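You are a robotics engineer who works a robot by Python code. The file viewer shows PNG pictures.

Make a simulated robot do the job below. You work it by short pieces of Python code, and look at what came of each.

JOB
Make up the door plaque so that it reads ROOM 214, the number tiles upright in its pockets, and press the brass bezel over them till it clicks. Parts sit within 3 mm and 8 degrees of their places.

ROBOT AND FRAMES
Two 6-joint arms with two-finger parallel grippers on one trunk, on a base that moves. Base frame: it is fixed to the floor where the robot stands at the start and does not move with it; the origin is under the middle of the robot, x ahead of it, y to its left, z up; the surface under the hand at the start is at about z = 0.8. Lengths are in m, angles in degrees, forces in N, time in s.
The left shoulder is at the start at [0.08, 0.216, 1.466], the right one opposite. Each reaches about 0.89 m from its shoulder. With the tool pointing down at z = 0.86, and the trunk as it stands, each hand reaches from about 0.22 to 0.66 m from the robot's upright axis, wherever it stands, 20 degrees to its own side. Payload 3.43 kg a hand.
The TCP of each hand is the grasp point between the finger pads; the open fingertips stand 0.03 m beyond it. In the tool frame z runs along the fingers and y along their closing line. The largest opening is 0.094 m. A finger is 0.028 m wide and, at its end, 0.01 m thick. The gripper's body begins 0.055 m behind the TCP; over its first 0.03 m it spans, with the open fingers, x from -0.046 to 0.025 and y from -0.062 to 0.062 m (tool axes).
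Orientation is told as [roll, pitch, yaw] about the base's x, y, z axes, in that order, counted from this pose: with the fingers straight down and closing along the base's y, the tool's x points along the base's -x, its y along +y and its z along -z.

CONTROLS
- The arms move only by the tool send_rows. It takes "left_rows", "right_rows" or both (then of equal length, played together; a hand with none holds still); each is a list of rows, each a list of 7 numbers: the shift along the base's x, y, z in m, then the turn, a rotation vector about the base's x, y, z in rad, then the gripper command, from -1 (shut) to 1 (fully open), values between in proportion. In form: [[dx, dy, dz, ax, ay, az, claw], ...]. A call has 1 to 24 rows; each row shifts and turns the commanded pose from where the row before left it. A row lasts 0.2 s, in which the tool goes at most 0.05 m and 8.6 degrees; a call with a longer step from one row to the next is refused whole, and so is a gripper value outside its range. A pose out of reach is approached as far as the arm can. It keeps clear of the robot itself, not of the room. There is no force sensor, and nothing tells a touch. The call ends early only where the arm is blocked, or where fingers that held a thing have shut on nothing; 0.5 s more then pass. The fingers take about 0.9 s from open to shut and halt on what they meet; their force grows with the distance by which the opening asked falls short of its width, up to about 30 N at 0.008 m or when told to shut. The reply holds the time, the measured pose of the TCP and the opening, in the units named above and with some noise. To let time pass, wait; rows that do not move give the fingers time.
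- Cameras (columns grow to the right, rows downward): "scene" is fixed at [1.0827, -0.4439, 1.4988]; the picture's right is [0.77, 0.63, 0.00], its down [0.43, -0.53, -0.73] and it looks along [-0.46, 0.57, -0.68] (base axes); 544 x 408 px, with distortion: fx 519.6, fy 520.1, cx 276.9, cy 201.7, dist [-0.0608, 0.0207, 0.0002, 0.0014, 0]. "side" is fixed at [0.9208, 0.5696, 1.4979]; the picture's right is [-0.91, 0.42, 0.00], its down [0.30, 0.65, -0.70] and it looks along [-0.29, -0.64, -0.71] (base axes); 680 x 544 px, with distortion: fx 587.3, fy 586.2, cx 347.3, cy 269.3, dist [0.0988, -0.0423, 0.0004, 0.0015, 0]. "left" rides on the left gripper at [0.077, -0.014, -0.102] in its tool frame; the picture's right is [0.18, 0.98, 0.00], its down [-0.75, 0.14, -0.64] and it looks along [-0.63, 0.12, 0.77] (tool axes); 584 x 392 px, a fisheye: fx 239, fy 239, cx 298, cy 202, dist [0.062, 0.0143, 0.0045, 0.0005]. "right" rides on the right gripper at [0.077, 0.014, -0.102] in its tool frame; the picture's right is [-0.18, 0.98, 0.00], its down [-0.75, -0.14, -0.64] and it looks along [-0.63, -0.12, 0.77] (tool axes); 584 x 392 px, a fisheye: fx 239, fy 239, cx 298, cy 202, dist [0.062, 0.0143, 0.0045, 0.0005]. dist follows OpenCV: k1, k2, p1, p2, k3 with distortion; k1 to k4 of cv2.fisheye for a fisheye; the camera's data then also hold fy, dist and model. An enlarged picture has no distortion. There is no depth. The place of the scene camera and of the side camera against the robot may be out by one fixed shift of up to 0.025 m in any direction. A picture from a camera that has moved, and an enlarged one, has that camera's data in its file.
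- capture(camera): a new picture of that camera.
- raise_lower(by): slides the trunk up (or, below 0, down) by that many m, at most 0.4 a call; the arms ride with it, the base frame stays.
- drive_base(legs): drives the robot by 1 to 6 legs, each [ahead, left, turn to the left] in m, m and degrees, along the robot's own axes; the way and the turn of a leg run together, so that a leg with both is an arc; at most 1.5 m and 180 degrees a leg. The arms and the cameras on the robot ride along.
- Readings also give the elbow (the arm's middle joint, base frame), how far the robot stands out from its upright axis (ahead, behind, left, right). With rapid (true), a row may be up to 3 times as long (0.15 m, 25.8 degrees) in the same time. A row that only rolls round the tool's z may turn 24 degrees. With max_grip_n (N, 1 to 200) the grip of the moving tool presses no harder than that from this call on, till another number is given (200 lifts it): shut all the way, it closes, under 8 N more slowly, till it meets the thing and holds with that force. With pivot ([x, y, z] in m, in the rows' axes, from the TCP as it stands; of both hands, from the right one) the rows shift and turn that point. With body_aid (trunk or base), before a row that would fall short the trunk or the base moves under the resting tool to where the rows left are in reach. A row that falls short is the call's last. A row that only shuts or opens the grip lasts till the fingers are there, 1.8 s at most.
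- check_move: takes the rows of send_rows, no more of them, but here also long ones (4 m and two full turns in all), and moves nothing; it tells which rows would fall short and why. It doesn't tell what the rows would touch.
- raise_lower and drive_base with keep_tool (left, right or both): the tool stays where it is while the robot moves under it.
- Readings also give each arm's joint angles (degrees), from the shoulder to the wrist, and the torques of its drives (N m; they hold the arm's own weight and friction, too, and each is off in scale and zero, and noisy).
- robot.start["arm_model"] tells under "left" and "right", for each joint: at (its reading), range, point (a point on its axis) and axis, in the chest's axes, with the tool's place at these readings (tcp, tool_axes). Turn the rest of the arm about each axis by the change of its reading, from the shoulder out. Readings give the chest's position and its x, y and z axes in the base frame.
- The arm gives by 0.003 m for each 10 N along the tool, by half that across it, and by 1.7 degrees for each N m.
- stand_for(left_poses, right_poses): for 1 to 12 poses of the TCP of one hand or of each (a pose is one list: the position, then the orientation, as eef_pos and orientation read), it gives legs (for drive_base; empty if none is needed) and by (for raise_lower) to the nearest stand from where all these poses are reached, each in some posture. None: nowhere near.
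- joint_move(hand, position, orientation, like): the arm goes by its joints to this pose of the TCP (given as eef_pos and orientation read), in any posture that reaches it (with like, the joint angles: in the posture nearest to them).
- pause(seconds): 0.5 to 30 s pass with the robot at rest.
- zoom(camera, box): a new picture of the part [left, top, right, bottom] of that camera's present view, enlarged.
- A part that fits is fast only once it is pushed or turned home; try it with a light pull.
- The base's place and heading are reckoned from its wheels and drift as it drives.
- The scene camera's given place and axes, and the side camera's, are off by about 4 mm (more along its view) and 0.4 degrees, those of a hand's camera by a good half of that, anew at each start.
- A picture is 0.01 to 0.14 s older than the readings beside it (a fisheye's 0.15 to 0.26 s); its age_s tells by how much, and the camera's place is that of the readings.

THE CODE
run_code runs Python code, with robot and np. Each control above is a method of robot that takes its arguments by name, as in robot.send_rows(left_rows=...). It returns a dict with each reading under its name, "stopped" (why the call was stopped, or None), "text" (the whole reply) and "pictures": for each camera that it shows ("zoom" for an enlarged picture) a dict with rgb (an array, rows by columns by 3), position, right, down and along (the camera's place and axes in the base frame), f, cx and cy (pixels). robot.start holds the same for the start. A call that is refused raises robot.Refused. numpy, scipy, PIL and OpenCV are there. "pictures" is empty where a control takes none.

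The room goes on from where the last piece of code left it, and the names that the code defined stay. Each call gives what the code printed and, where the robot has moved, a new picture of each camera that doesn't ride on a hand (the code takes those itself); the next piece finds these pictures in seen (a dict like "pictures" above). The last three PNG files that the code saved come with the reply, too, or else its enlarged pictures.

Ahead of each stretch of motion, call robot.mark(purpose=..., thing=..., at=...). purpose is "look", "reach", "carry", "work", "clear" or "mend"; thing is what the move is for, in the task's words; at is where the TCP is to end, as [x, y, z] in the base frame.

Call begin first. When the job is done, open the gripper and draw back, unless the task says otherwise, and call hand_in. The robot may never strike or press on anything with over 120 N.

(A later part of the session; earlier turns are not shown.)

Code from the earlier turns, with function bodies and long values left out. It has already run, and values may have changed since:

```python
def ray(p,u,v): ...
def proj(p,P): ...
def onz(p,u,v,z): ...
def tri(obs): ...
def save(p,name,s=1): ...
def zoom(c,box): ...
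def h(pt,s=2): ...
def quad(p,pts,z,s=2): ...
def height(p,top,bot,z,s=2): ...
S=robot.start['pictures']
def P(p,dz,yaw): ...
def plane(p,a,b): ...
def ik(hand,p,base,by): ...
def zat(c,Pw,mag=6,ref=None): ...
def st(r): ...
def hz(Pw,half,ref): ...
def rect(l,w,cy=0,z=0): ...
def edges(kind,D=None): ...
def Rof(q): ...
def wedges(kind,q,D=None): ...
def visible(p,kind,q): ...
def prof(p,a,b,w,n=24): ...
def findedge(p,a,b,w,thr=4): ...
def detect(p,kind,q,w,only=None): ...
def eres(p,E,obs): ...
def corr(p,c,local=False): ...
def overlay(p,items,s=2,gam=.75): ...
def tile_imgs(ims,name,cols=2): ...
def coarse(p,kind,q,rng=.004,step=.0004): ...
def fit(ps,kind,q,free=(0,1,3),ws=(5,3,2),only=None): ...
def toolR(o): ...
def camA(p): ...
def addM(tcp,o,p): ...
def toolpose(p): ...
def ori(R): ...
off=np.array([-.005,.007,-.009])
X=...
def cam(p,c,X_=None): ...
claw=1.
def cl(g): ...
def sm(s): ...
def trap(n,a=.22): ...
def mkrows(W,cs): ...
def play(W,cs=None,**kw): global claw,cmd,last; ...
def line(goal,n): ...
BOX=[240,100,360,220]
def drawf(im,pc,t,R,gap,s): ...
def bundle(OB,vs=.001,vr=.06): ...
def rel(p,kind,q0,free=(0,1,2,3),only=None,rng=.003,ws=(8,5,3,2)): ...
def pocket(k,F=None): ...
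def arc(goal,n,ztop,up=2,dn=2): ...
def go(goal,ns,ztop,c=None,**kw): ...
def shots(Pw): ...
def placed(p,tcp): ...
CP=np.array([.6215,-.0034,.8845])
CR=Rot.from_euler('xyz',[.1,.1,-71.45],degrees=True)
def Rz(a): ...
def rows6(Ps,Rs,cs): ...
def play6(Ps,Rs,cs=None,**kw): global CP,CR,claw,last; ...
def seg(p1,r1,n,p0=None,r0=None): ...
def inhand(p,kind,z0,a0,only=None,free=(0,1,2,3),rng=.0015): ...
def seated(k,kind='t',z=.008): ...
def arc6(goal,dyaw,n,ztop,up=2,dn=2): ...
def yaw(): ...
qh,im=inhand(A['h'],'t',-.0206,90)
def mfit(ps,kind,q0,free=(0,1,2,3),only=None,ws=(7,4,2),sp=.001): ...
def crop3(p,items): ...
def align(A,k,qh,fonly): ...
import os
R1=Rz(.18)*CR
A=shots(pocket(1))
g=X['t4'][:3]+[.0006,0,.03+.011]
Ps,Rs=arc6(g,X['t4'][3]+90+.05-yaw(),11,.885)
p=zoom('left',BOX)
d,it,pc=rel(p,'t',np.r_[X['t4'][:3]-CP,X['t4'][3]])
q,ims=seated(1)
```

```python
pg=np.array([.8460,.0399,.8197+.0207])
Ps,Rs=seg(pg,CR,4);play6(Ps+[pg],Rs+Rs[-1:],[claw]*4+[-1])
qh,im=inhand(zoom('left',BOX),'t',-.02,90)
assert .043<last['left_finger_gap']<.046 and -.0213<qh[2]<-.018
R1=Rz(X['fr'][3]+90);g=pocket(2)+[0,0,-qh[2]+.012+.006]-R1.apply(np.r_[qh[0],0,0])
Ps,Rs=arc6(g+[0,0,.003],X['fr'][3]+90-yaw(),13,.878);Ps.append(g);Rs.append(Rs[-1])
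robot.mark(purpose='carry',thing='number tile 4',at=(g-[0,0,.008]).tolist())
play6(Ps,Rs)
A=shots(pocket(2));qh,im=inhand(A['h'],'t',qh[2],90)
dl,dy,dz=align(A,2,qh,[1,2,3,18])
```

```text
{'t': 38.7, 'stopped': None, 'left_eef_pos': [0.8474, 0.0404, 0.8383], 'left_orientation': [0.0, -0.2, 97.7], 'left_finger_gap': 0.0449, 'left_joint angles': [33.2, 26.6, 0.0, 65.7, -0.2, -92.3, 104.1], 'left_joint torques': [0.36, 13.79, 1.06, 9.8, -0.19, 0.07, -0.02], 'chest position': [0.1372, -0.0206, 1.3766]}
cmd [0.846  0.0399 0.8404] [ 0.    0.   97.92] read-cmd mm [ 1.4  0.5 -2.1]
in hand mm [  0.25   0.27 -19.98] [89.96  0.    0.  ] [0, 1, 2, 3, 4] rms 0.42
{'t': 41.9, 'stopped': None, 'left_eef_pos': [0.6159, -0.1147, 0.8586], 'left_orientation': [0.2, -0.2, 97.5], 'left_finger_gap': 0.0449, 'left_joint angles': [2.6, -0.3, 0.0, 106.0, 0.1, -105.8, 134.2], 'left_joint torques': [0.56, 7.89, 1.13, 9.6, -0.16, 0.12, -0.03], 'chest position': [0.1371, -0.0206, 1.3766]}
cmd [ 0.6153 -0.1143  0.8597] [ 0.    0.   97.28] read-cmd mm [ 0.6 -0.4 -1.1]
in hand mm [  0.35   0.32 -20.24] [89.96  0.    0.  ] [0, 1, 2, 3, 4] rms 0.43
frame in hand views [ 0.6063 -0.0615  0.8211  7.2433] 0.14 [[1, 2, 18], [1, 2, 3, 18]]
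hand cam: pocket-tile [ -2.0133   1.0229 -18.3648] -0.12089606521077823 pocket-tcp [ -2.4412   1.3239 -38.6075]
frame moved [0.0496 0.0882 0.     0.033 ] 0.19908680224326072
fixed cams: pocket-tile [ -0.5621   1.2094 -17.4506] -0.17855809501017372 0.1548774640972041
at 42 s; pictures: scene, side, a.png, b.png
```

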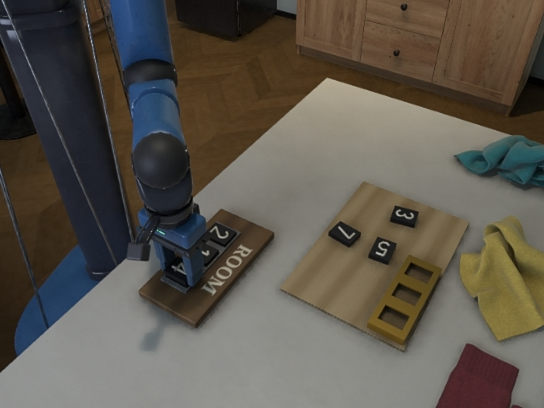

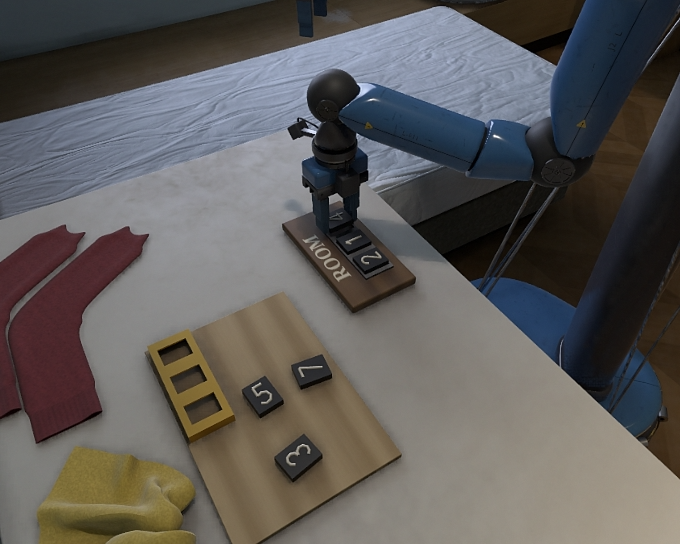

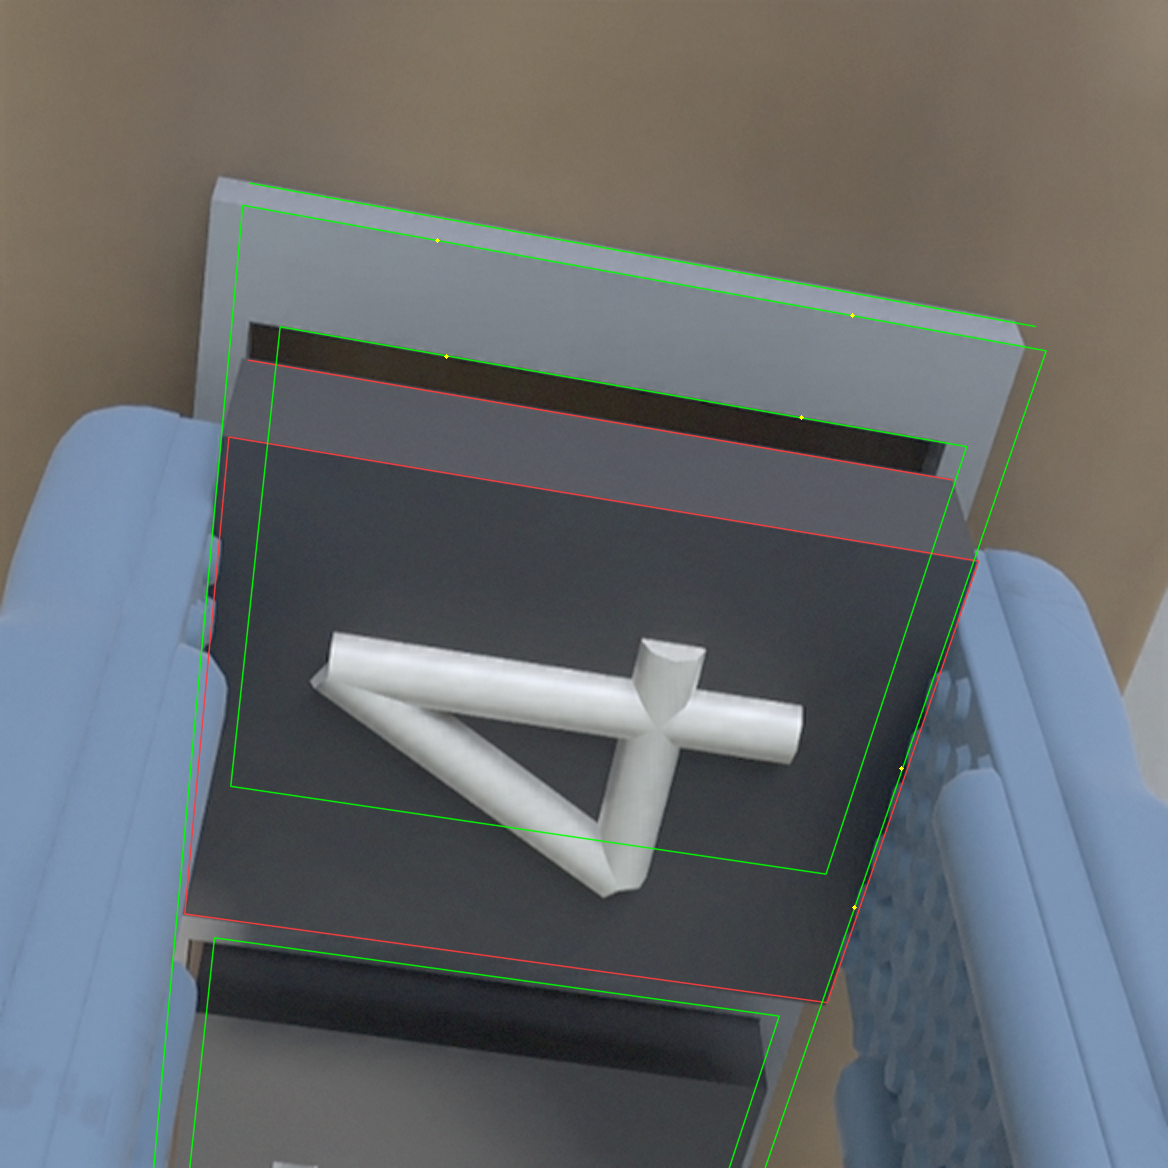

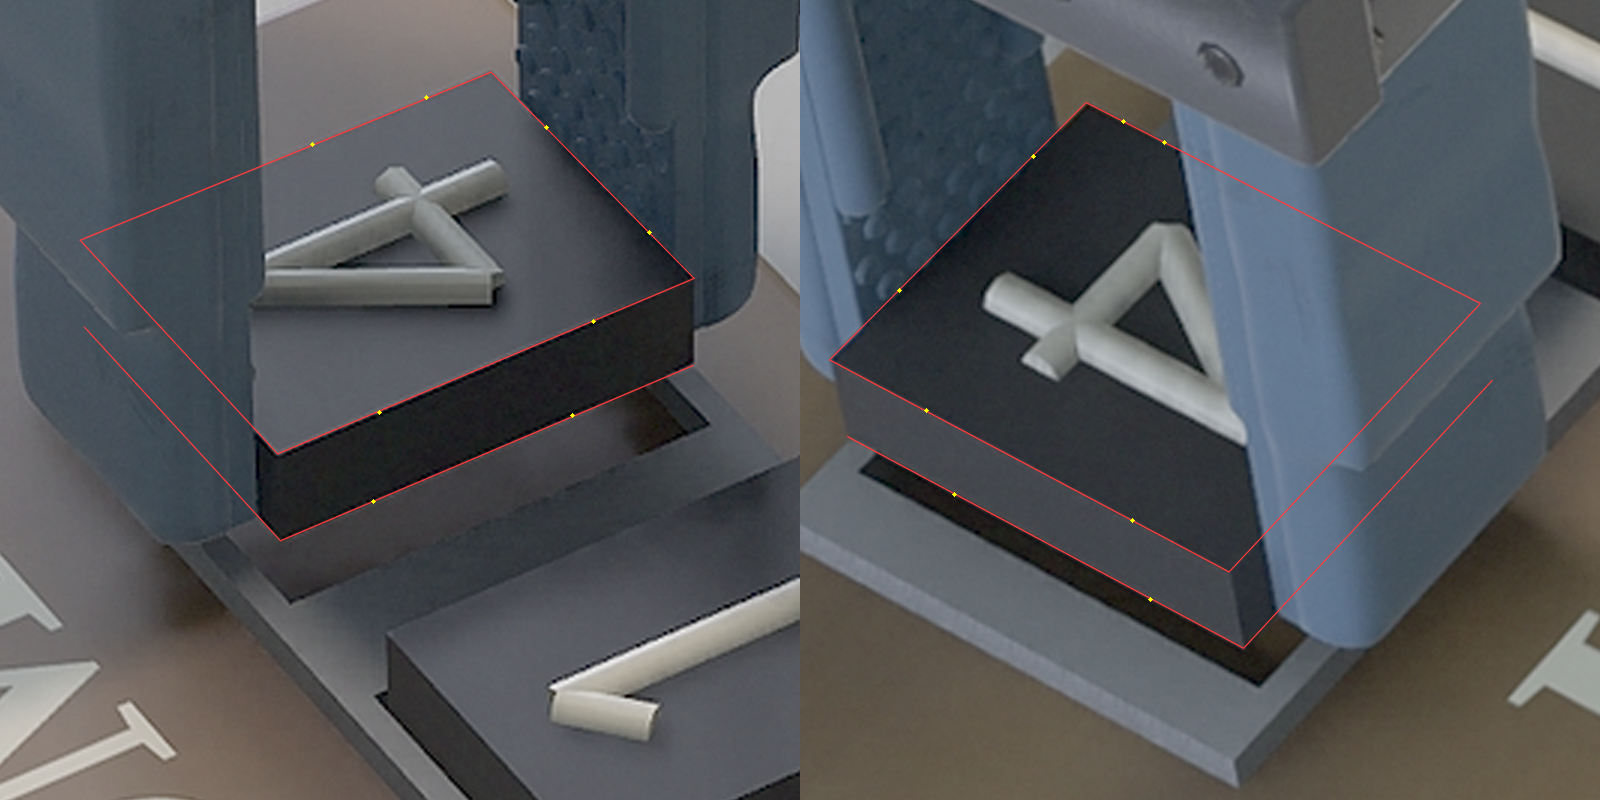

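```python
g=CP+[-.00045,.0009,-.0071];R1=Rz(-.1)*CR;play6([g+[0,0,.005],g+[0,0,.002],g],[R1]*3)
A=shots(pocket(2));dl,dy,dz=align(A,2,qh,[1,2,3,18])
```

```text
{'t': 42.7, 'stopped': None, 'left_eef_pos': [0.6154, -0.1156, 0.851], 'left_orientation': [-0.1, 0.0, 97.4], 'left_finger_gap': 0.0449, 'left_joint angles': [2.7, -0.7, 0.0, 105.2, 0.0, -104.6, 134.2], 'left_joint torques': [0.78, 7.26, 0.95, 7.64, 0.05, -0.06, -0.12], 'chest position': [0.136, -0.0203, 1.3753]}
cmd [ 0.6148 -0.1134  0.8526] [ 0.    0.   97.18] read-cmd mm [ 0.6 -2.2 -1.6]
frame in hand views [ 0.6084 -0.0615  0.8212  7.1965] 0.25 [[1, 2, 18], [1, 2, 18]]
hand cam: pocket-tile [  0.4213   0.0845 -11.188 ] -0.13358028688689227 pocket-tcp [  0.0109   0.405  -31.4308]
frame moved [0.0402 0.0866 0.     0.0415] 0.2665911506397885
fixed cams: pocket-tile [  0.2453   0.1663 -11.2024] -0.19969710391703277 0.5607751004390711
at 43 s; pictures: scene, side, a.png, b.png
```

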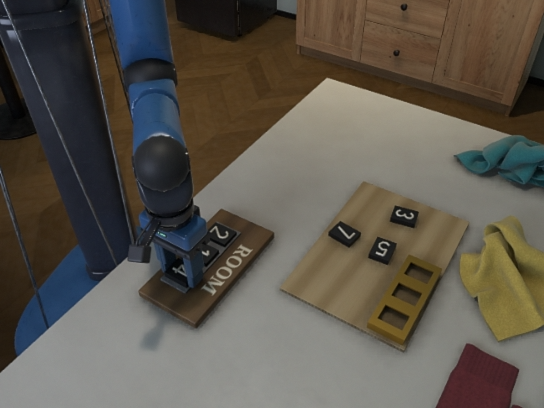

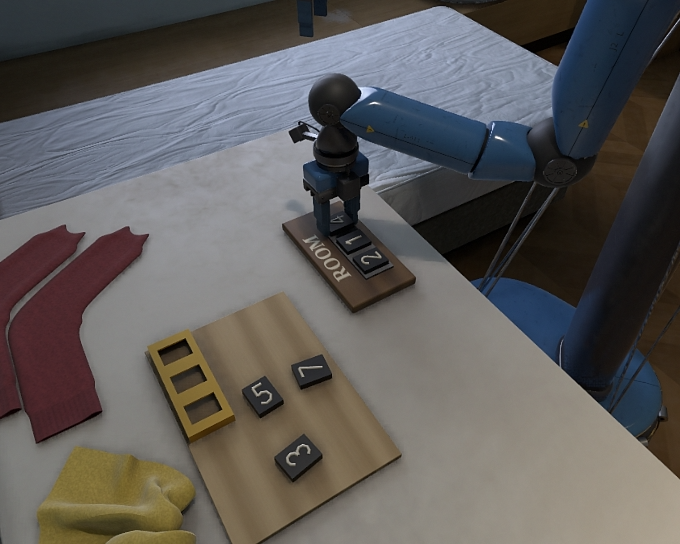

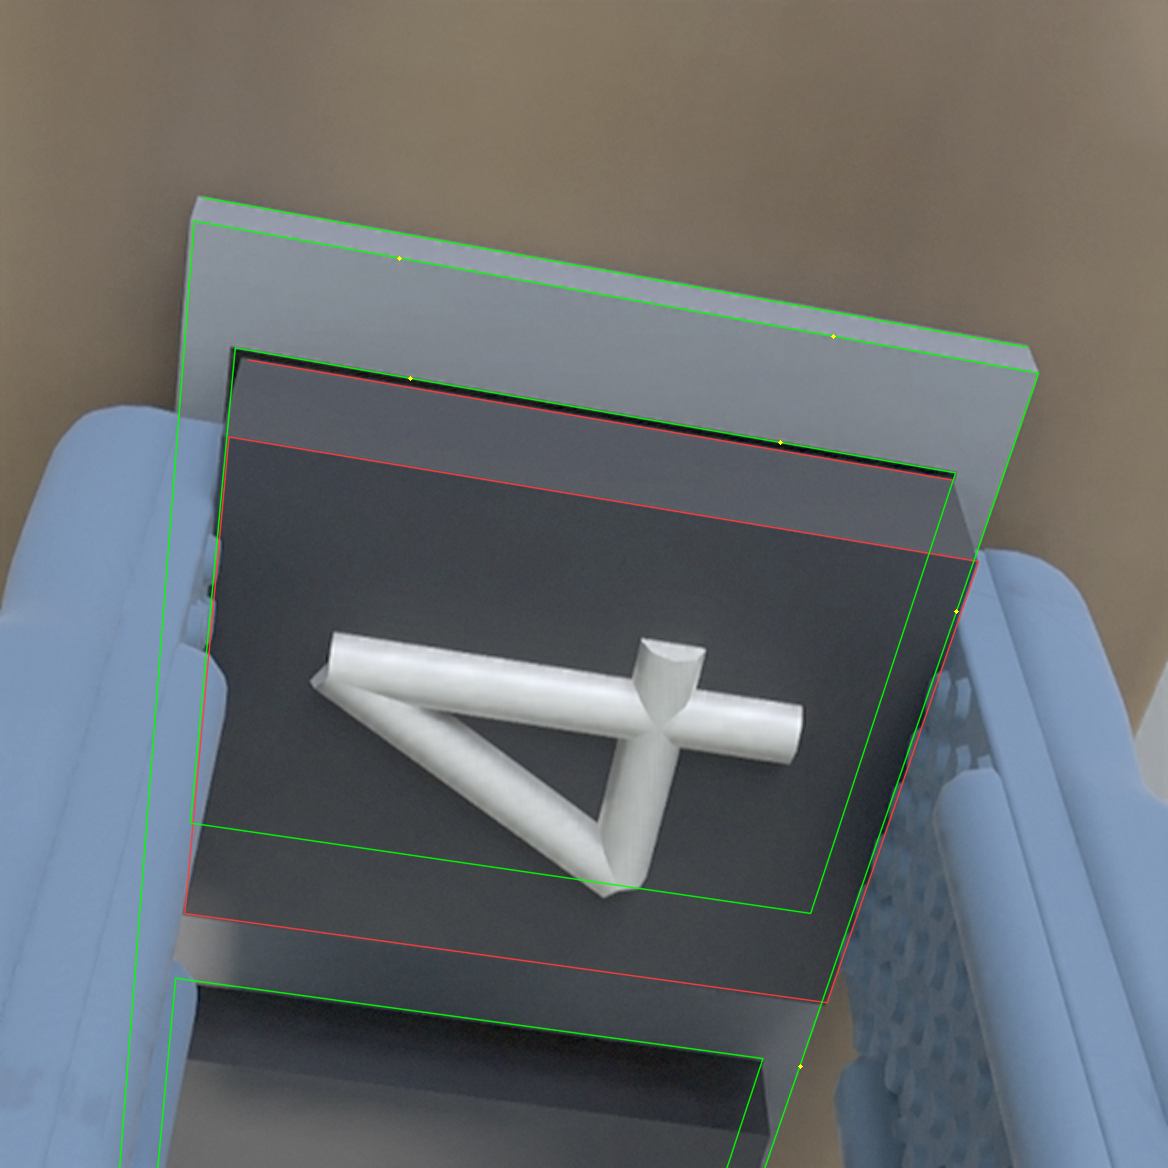

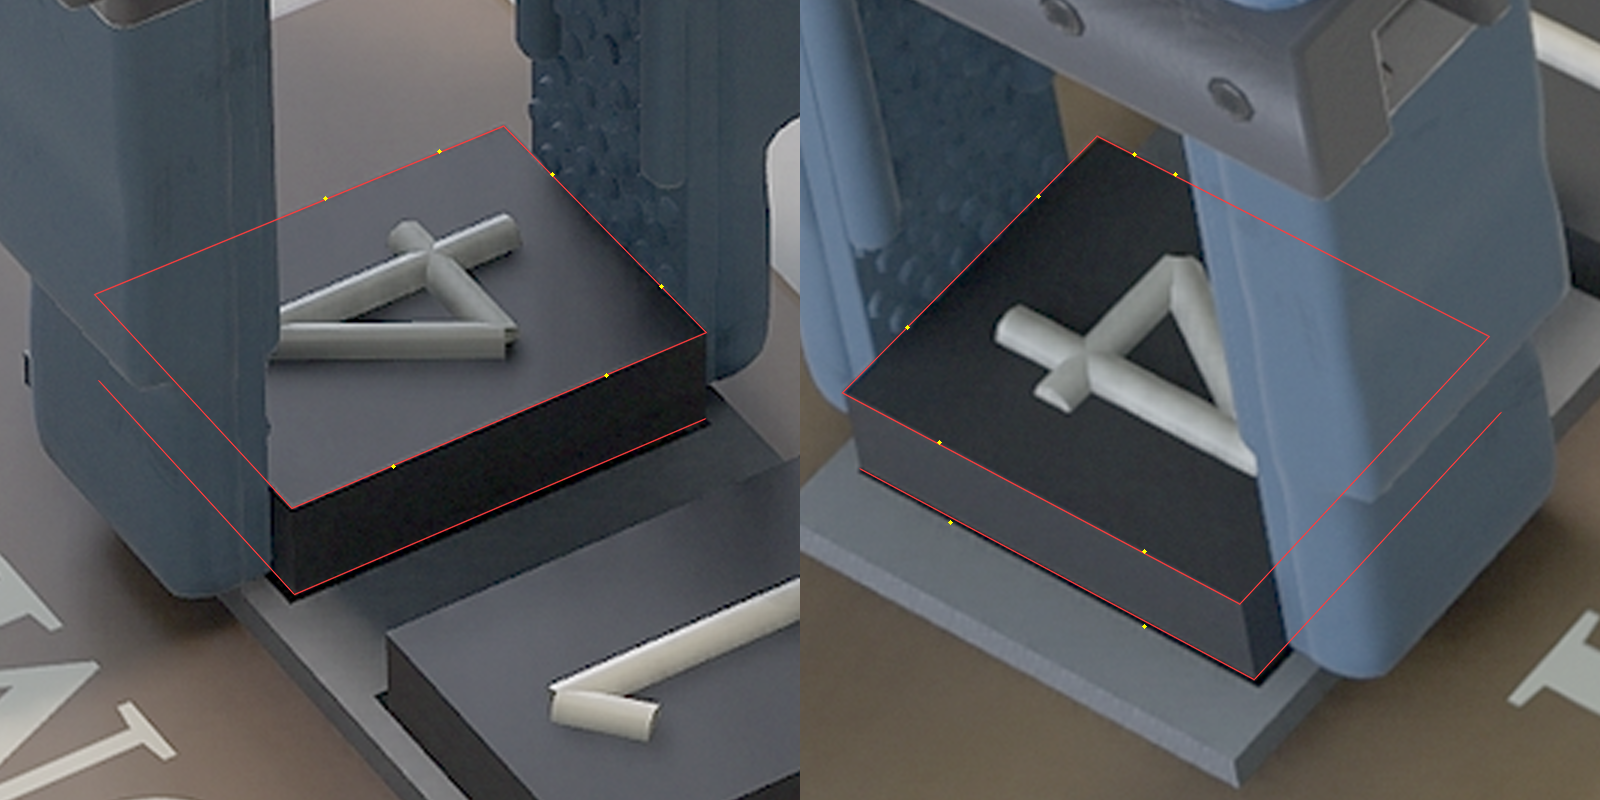

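```python
g=CP+[.00015,.0001,-.0008]
robot.mark(purpose='clear',thing='number tile 4',at=(CP+[0,0,.02]).tolist())
play6([g,g],[CR]*2,[-1,cl(.056)])
q,ims=seated(2)
ps=[cam(zat(c,X['bz'][:3]-off,4),c) for c in('side','scene')]
qb,ob,e=fit(ps,'b',np.r_[X['bz'],0,0],free=range(6));print(qb,e)
tile_imgs(ims+[zoom('left',BOX)['rgb'],overlay(ps[0],[('b',qb,ob[0])],1)],'a.png')
```

```text
{'t': 43.7, 'stopped': None, 'left_eef_pos': [0.6156, -0.1148, 0.8502], 'left_orientation': [0.0, -0.1, 97.4], 'left_finger_gap': 0.0557, 'left_joint angles': [2.6, -0.7, 0.0, 105.0, 0.0, -104.4, 134.2], 'left_joint torques': [-0.12, 7.76, 1.07, 9.63, -0.19, -0.02, -0.1], 'chest position': [0.1369, -0.0206, 1.3761]}
cmd [ 0.615  -0.1133  0.8518] [ 0.    0.   97.18] read-cmd mm [ 0.6 -1.5 -1.6]
tile-pocket mm [-0.3  -0.18  7.97] [ 7.3  -0.09  0.05] rms 0.18
[0.9219 0.0832 0.8226 6.2822 0.022  0.0855] 0.26992935946188656
at 44 s; pictures: scene, side, a.png
```

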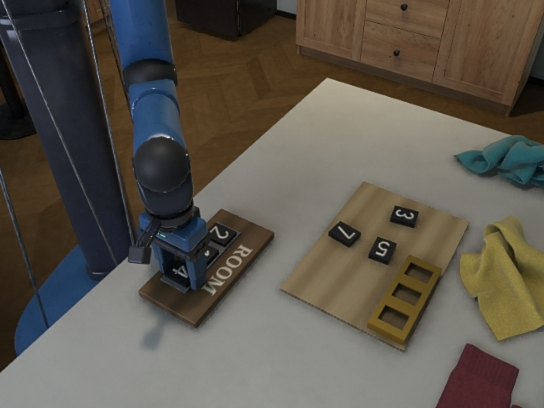

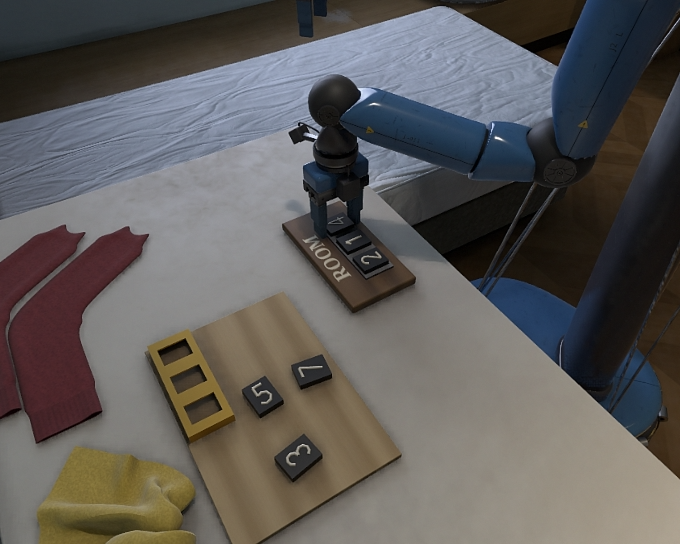

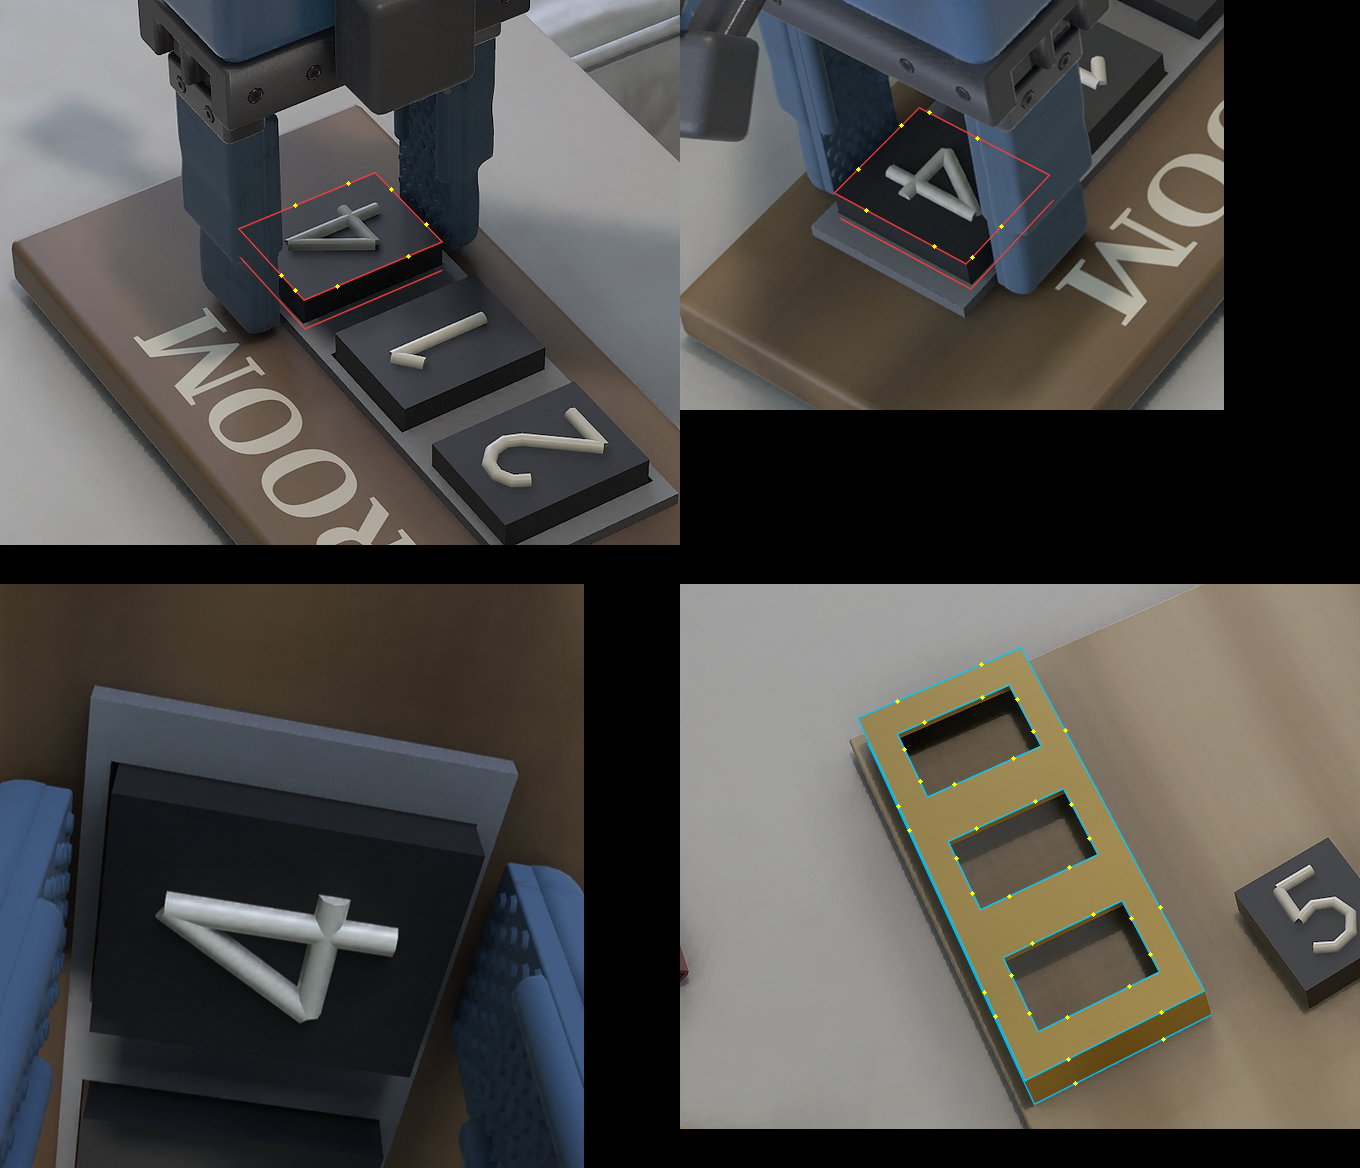

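```python
print([onz(cam(S['side'],'side'),*u,.81) for u in[(100,410),(88,360),(135,455),(75,447),(195,490)]])
g=X['bz'][:3]+[-.0005,-.0003,.03+.010]
Ps,Rs=arc6(g+[0,0,.003],X['bz'][3]+90+.1-yaw(),14,.886);Ps.append(g);Rs.append(Rs[-1])
pg=X['bz'][:3]+[0,0,.0195]
print(robot.check_move(left_rows=rows6(Ps+[pg],Rs+Rs[-1:],[claw]*16))['text'])
robot.mark(purpose='reach',thing='brass bezel',at=pg.tolist())
play6(Ps,Rs,[claw]*3+[cl(.074)]*12)
WB=[205,60,395,250]
p=zoom('left',WB);pc=placed(p,CP);qb,ob,e=mfit([pc],'b',X['bz'],ws=(10,5,3,2));print((qb[:3]-CP)*1000,qb[3],e,ori(toolpose(p)[1]))
tile_imgs([overlay(pc,[('b',qb,ob[0])],1),zat('side',X['bz'][:3]-off,4)['rgb'],zat('scene',X['bz'][:3]-off,4)['rgb']],'a.png')
```

```text
[array([1.0355, 0.072 , 0.81  ]), array([ 1.0383, -0.0161,  0.81  ]), array([1.0069, 0.1543, 0.81  ]), array([1.0702, 0.1117, 0.81  ]), array([0.9524, 0.2287, 0.81  ])]
every row is in reach
{'t': 46.9, 'stopped': None, 'left_eef_pos': [0.9224, 0.0808, 0.8617], 'left_orientation': [0.2, 0.0, 96.3], 'left_finger_gap': 0.0739, 'left_joint angles': [38.1, 43.2, 0.0, 40.9, 0.0, -84.2, 97.6], 'left_joint torques': [0.09, 16.81, 0.82, 9.52, -0.14, 0.18, 0.01], 'chest position': [0.1368, -0.0205, 1.3761]}
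cmd [0.9214 0.0829 0.8626] [ 0.    0.   96.38] read-cmd mm [ 1.  -2.1 -0.9]
[  0.5535   1.4014 -40.8634] 6.1380610386950085 0.5265823709104193 [ 0.159  -0.0991 96.3539]
at 47 s; pictures: scene, side, a.png
```

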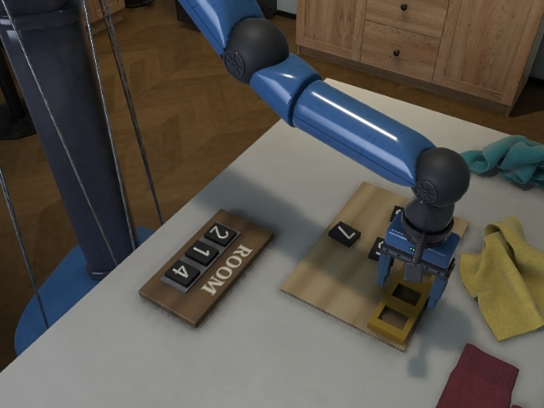

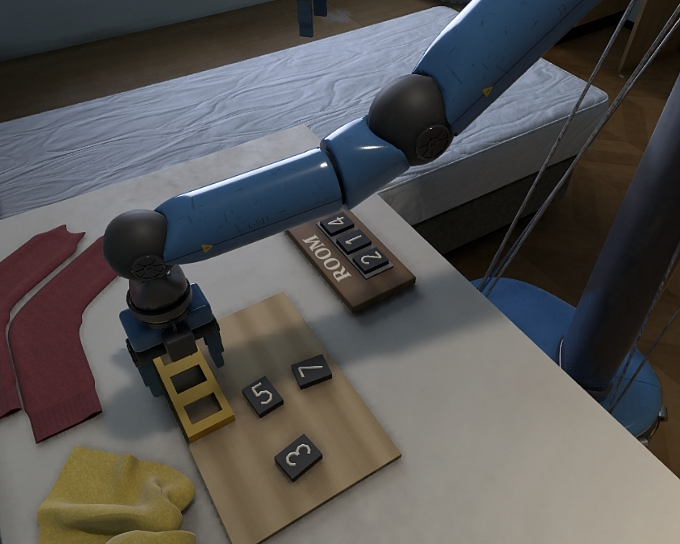

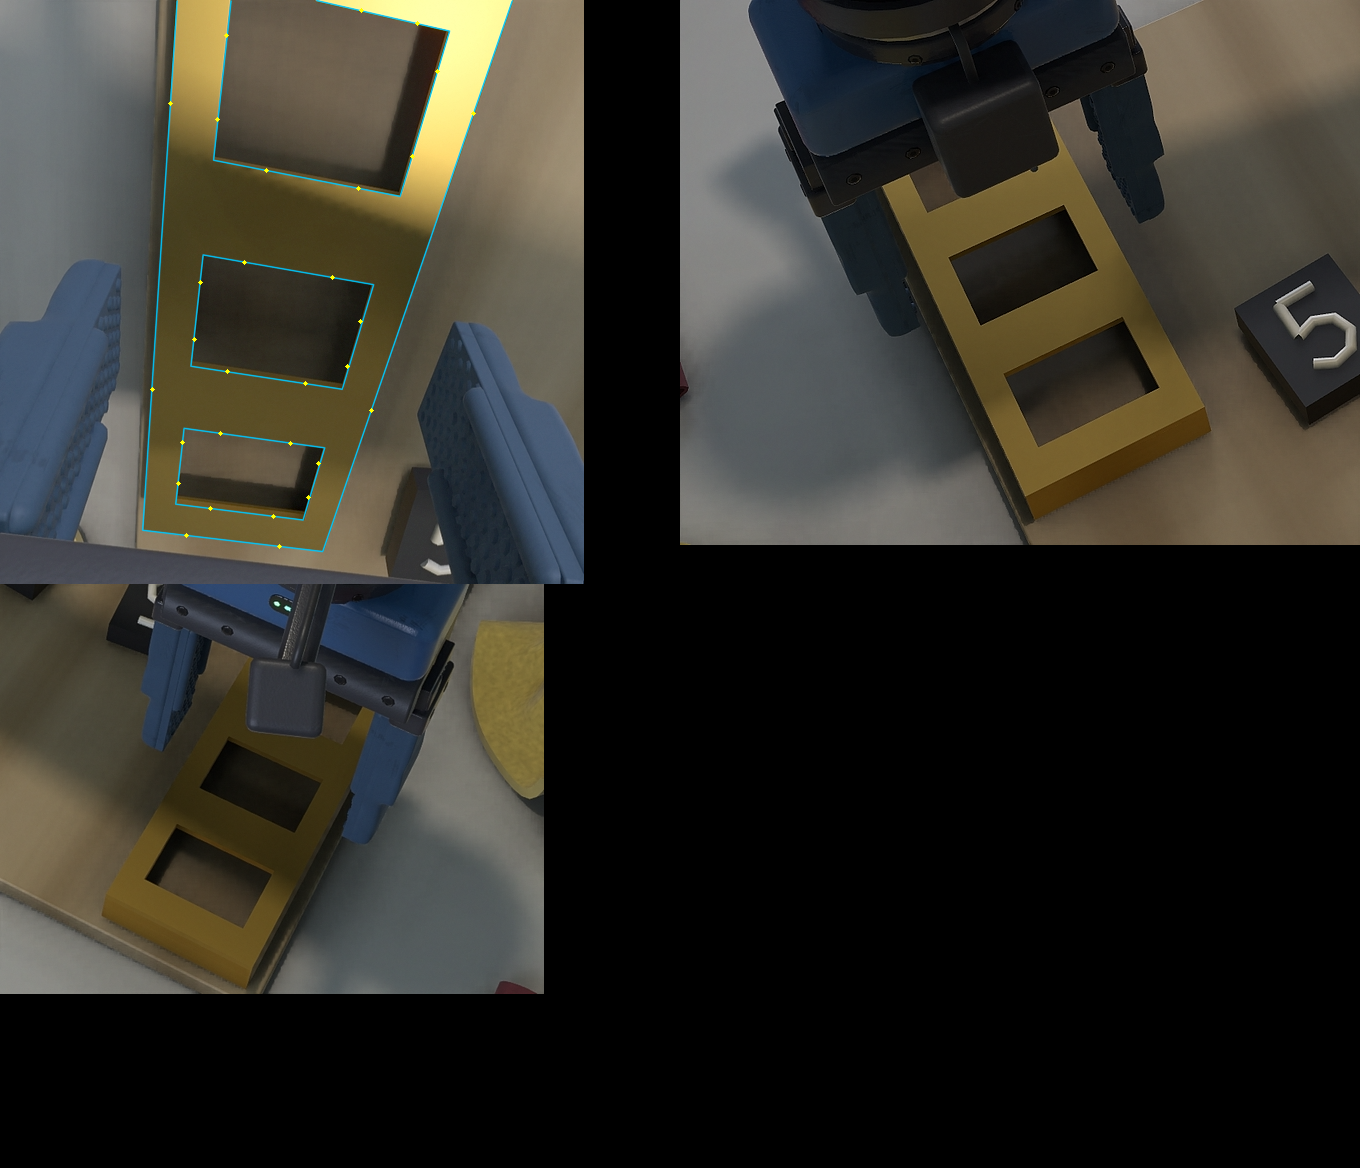

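```python
pg=CP+[.0005,.0011,-.0209]
Ps,Rs=seg(pg,Rz(-.15)*CR,4);play6(Ps+[pg],Rs+Rs[-1:],[claw]*4+[-1])
gb=zoom('left',WB);qh,im=inhand(gb,'b',-.018,90,free=range(6))
tile_imgs([im,zat('scene',X['bz'][:3]-off,4)['rgb']],'a.png')
```

```text
{'t': 49.3, 'stopped': None, 'left_eef_pos': [0.922, 0.0835, 0.841], 'left_orientation': [0.2, 0.0, 96.3], 'left_finger_gap': 0.0595, 'left_joint angles': [38.3, 45.5, 0.0, 32.2, 0.0, -77.9, 97.5], 'left_joint torques': [0.29, 17.23, 0.89, 9.08, 0.09, 0.1, -0.11], 'chest position': [0.1364, -0.0205, 1.3762]}
cmd [0.9219 0.084  0.8417] [ 0.    0.   96.23] read-cmd mm [ 0.1 -0.5 -0.7]
in hand mm [ -0.48  -0.1  -18.41] [89.89  1.66  0.54] [1, 3, 8, 9, 10, 11, 12, 13, 15, 17, 18, 19] rms 0.60
at 49 s; pictures: scene, side, a.png
```

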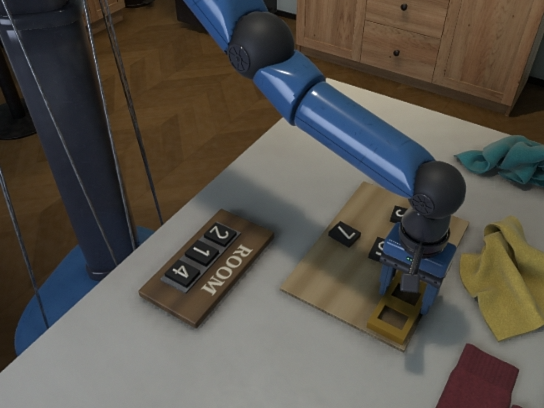

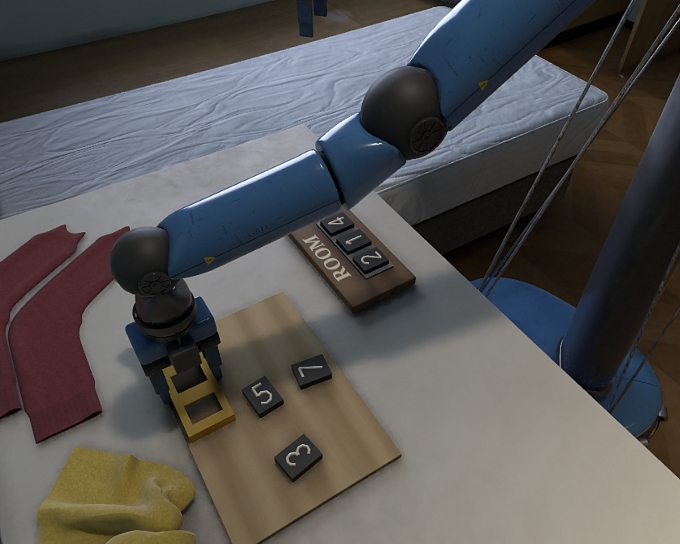

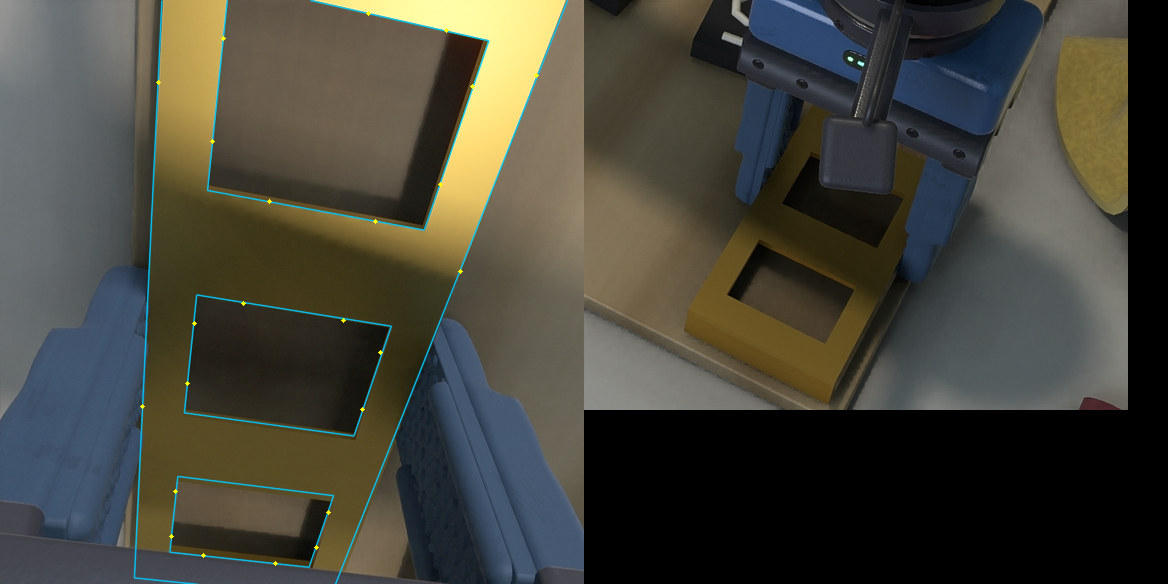

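```python
pc=placed(gb,CP);qb,ob,e=mfit([pc],'b',np.r_[CP+[0,0,-.019],6.25],ws=(8,4,2));print((qb[:3]-CP)*1000,qb[3],e,len(ob[0]))
dB=qb[:3]-CP
g=X['fr'][:3]+[0,0,.015+.005]-dB+[-.0003,.0007,0]
Ps,Rs=arc6(g+[0,0,.016],X['fr'][3]+90-.08-yaw(),14,.888,dn=1)
Ps+=[g+[0,0,.007],g+[0,0,.002],g];Rs+=Rs[-1:]*3
robot.mark(purpose='carry',thing='brass bezel',at=(g-[0,0,.009]).tolist())
play6(Ps,Rs)
def bshot(z0):
    Pw=X['fr'][:3]+[0,0,.008]-off
    B=dict(sd=zat('side',Pw,5),sc=zat('scene',Pw,4),w=zoom('left',WB),e=zoom('left',[245,0,415,110]))
    ps=[cam(B['sd'],'side'),cam(B['sc'],'scene')]
    q,o,e=mfit(ps,'b',np.r_[X['fr']+[0,0,z0,0],0,0],free=range(6),ws=(6,3,2))
    print('bezel-frame mm',((q[:3]-X['fr'][:3])*1000).round(2),'yaw',round(q[3]-X['fr'][3],2),'tilt',q[4:].round(2),'rms %.2f'%e,[len(a) for a in o])
    print('bottom corners over plaque mm',((wedges('b',q)[4:8,0,2]-X['fr'][2]+.004)*1000).round(2))
    B['q']=q;B['ps']=ps
    tile_imgs([overlay(p,[('b',q,a)],1) for p,a in zip(ps,o)]+[B['w']['rgb'],B['e']['rgb']],'a.png')
    save(overlay(ps[0],[],2,.7),'b.png')
    return B
B0=bshot(.02)
```

```text
[  0.1157  -0.4088 -17.4044] 6.259147412123307 0.5215149749188189 12
{'t': 53.2, 'stopped': None, 'left_eef_pos': [0.6089, -0.0628, 0.8567], 'left_orientation': [0.0, 0.0, 97.3], 'left_finger_gap': 0.0595, 'left_joint angles': [9.5, -6.0, 0.0, 111.6, 0.0, -105.6, 127.2], 'left_joint torques': [0.61, 6.79, 1.32, 9.78, -0.17, 0.2, -0.05], 'chest position': [0.1367, -0.0205, 1.3761]}
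cmd [ 0.6083 -0.0614  0.8591] [ 0.   0.  97.2] read-cmd mm [ 0.6 -1.4 -2.4]
bezel-frame mm [ 0.03 -0.12 17.57] yaw 0.02 tilt [-0.09  0.02] rms 0.22 [18, 16]
bottom corners over plaque mm [6.62 6.64 6.9  6.88]
at 53 s; pictures: scene, side, a.png, b.png
```

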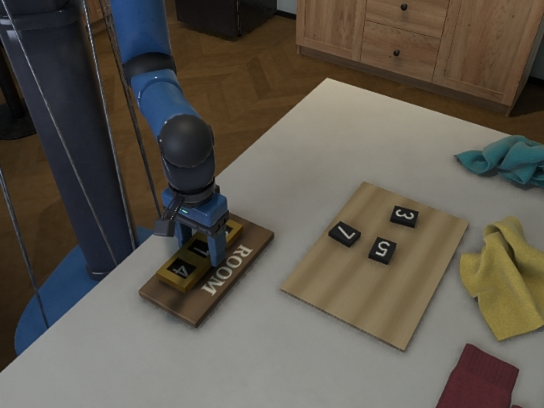

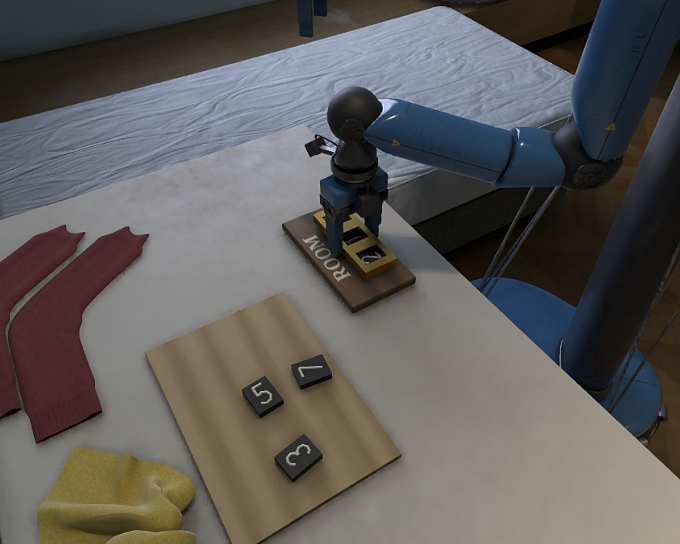

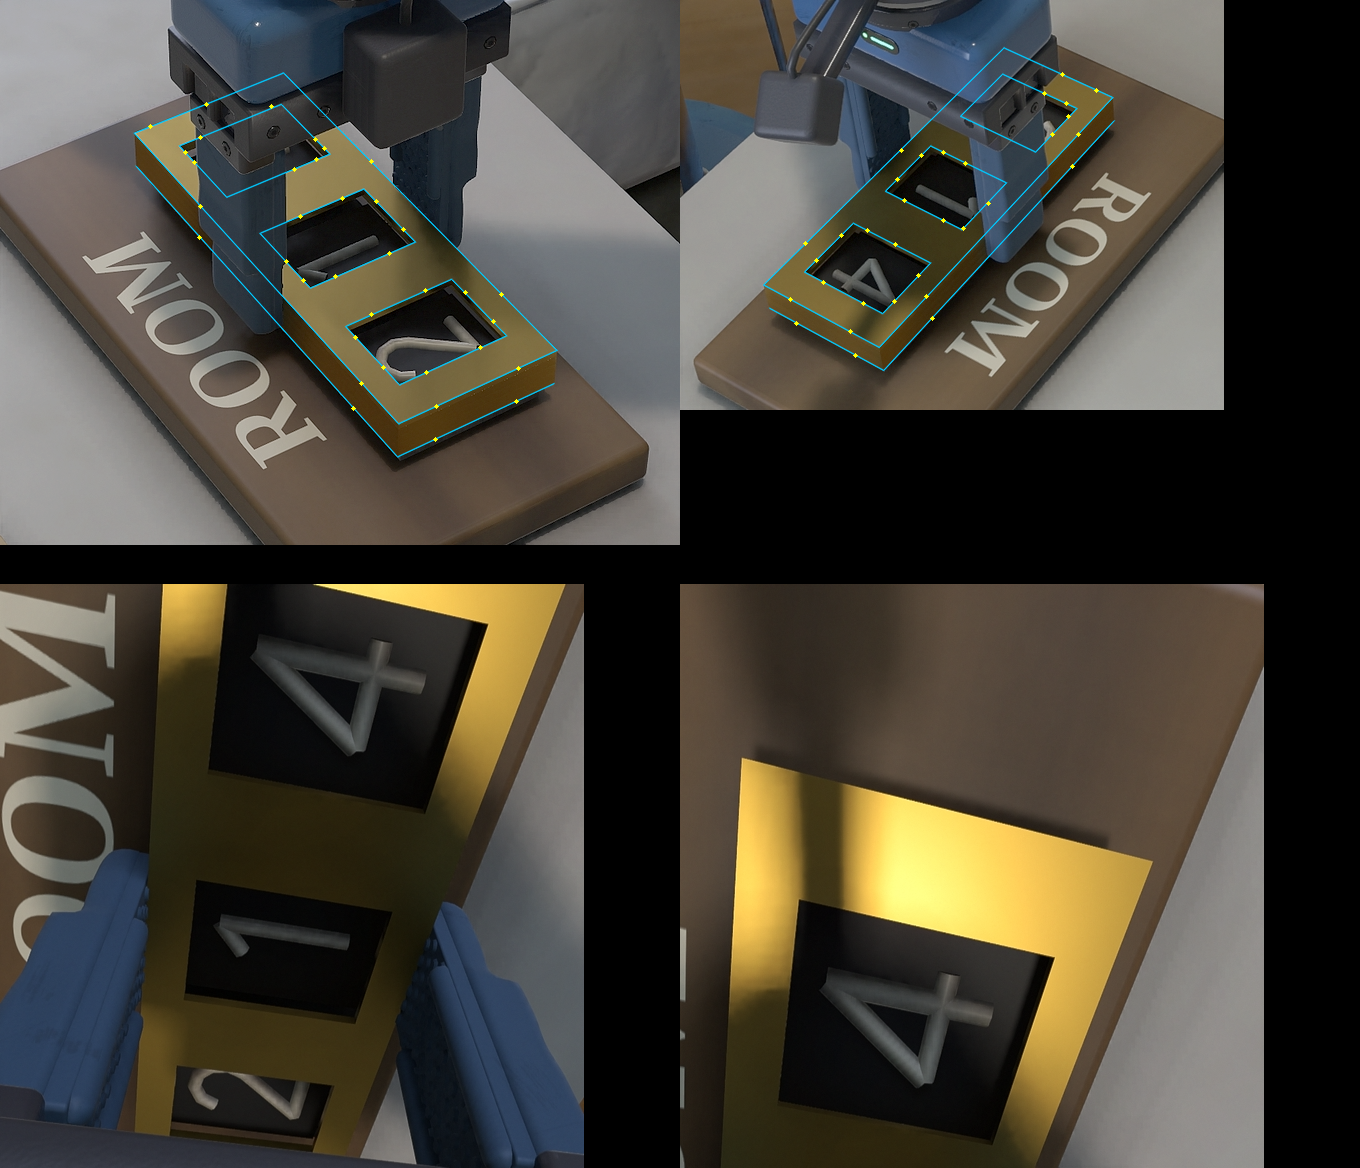

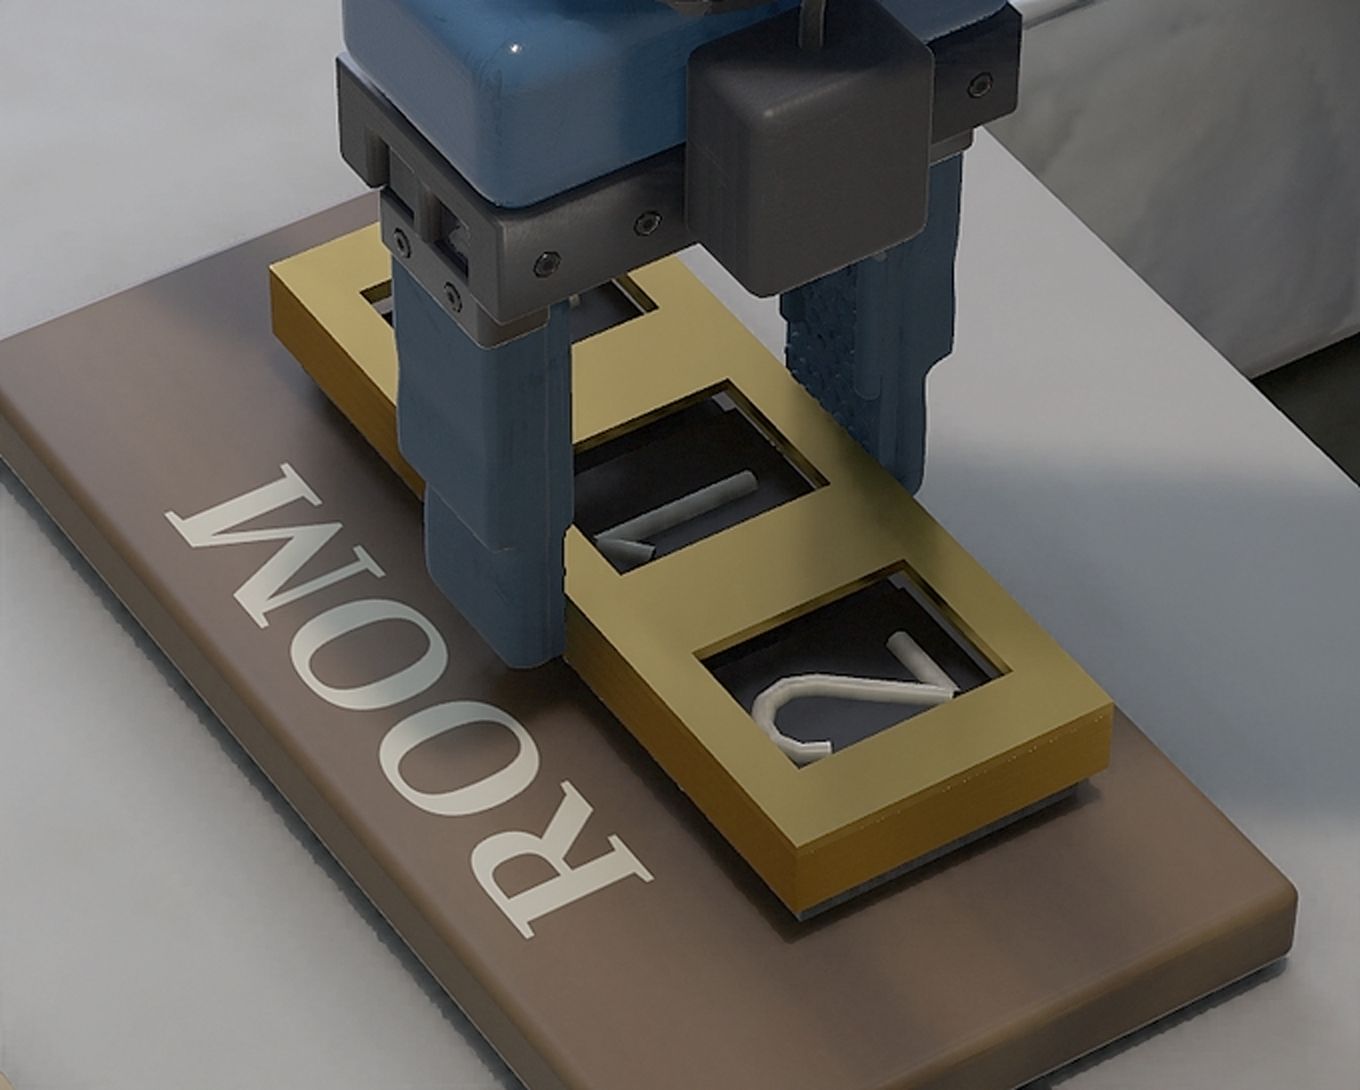

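```python
P0=CP.copy();ZS=P0[2]-.0068
robot.mark(purpose='work',thing='brass bezel',at=[float(P0[0]),float(P0[1]),float(ZS)])
Ps=[P0+[0,.0001,-a/1000] for a in(1.8,3.6,5.4,7.5,10,12.5,14.8)]
play6(Ps,[CR]*len(Ps))
B1=bshot(.0115)
```

```text
{'t': 54.8, 'stopped': None, 'left_eef_pos': [0.6092, -0.0626, 0.8504], 'left_orientation': [0.1, 0.0, 97.3], 'left_finger_gap': 0.0595, 'left_joint angles': [9.6, -5.8, 0.0, 110.1, 0.1, -104.5, 127.2], 'left_joint torques': [-0.07, 3.86, 0.95, 2.14, 0.39, 0.43, -0.02], 'chest position': [0.1345, -0.0209, 1.3765]}
cmd [ 0.6083 -0.0613  0.8443] [ 0.   0.  97.2] read-cmd mm [ 0.9 -1.3  6.1]
bezel-frame mm [ 0.01  0.   11.05] yaw 0.02 tilt [0.01 0.06] rms 0.16 [18, 17]
bottom corners over plaque mm [0.23 0.29 0.27 0.21]
at 55 s; pictures: scene, side, a.png, b.png
```

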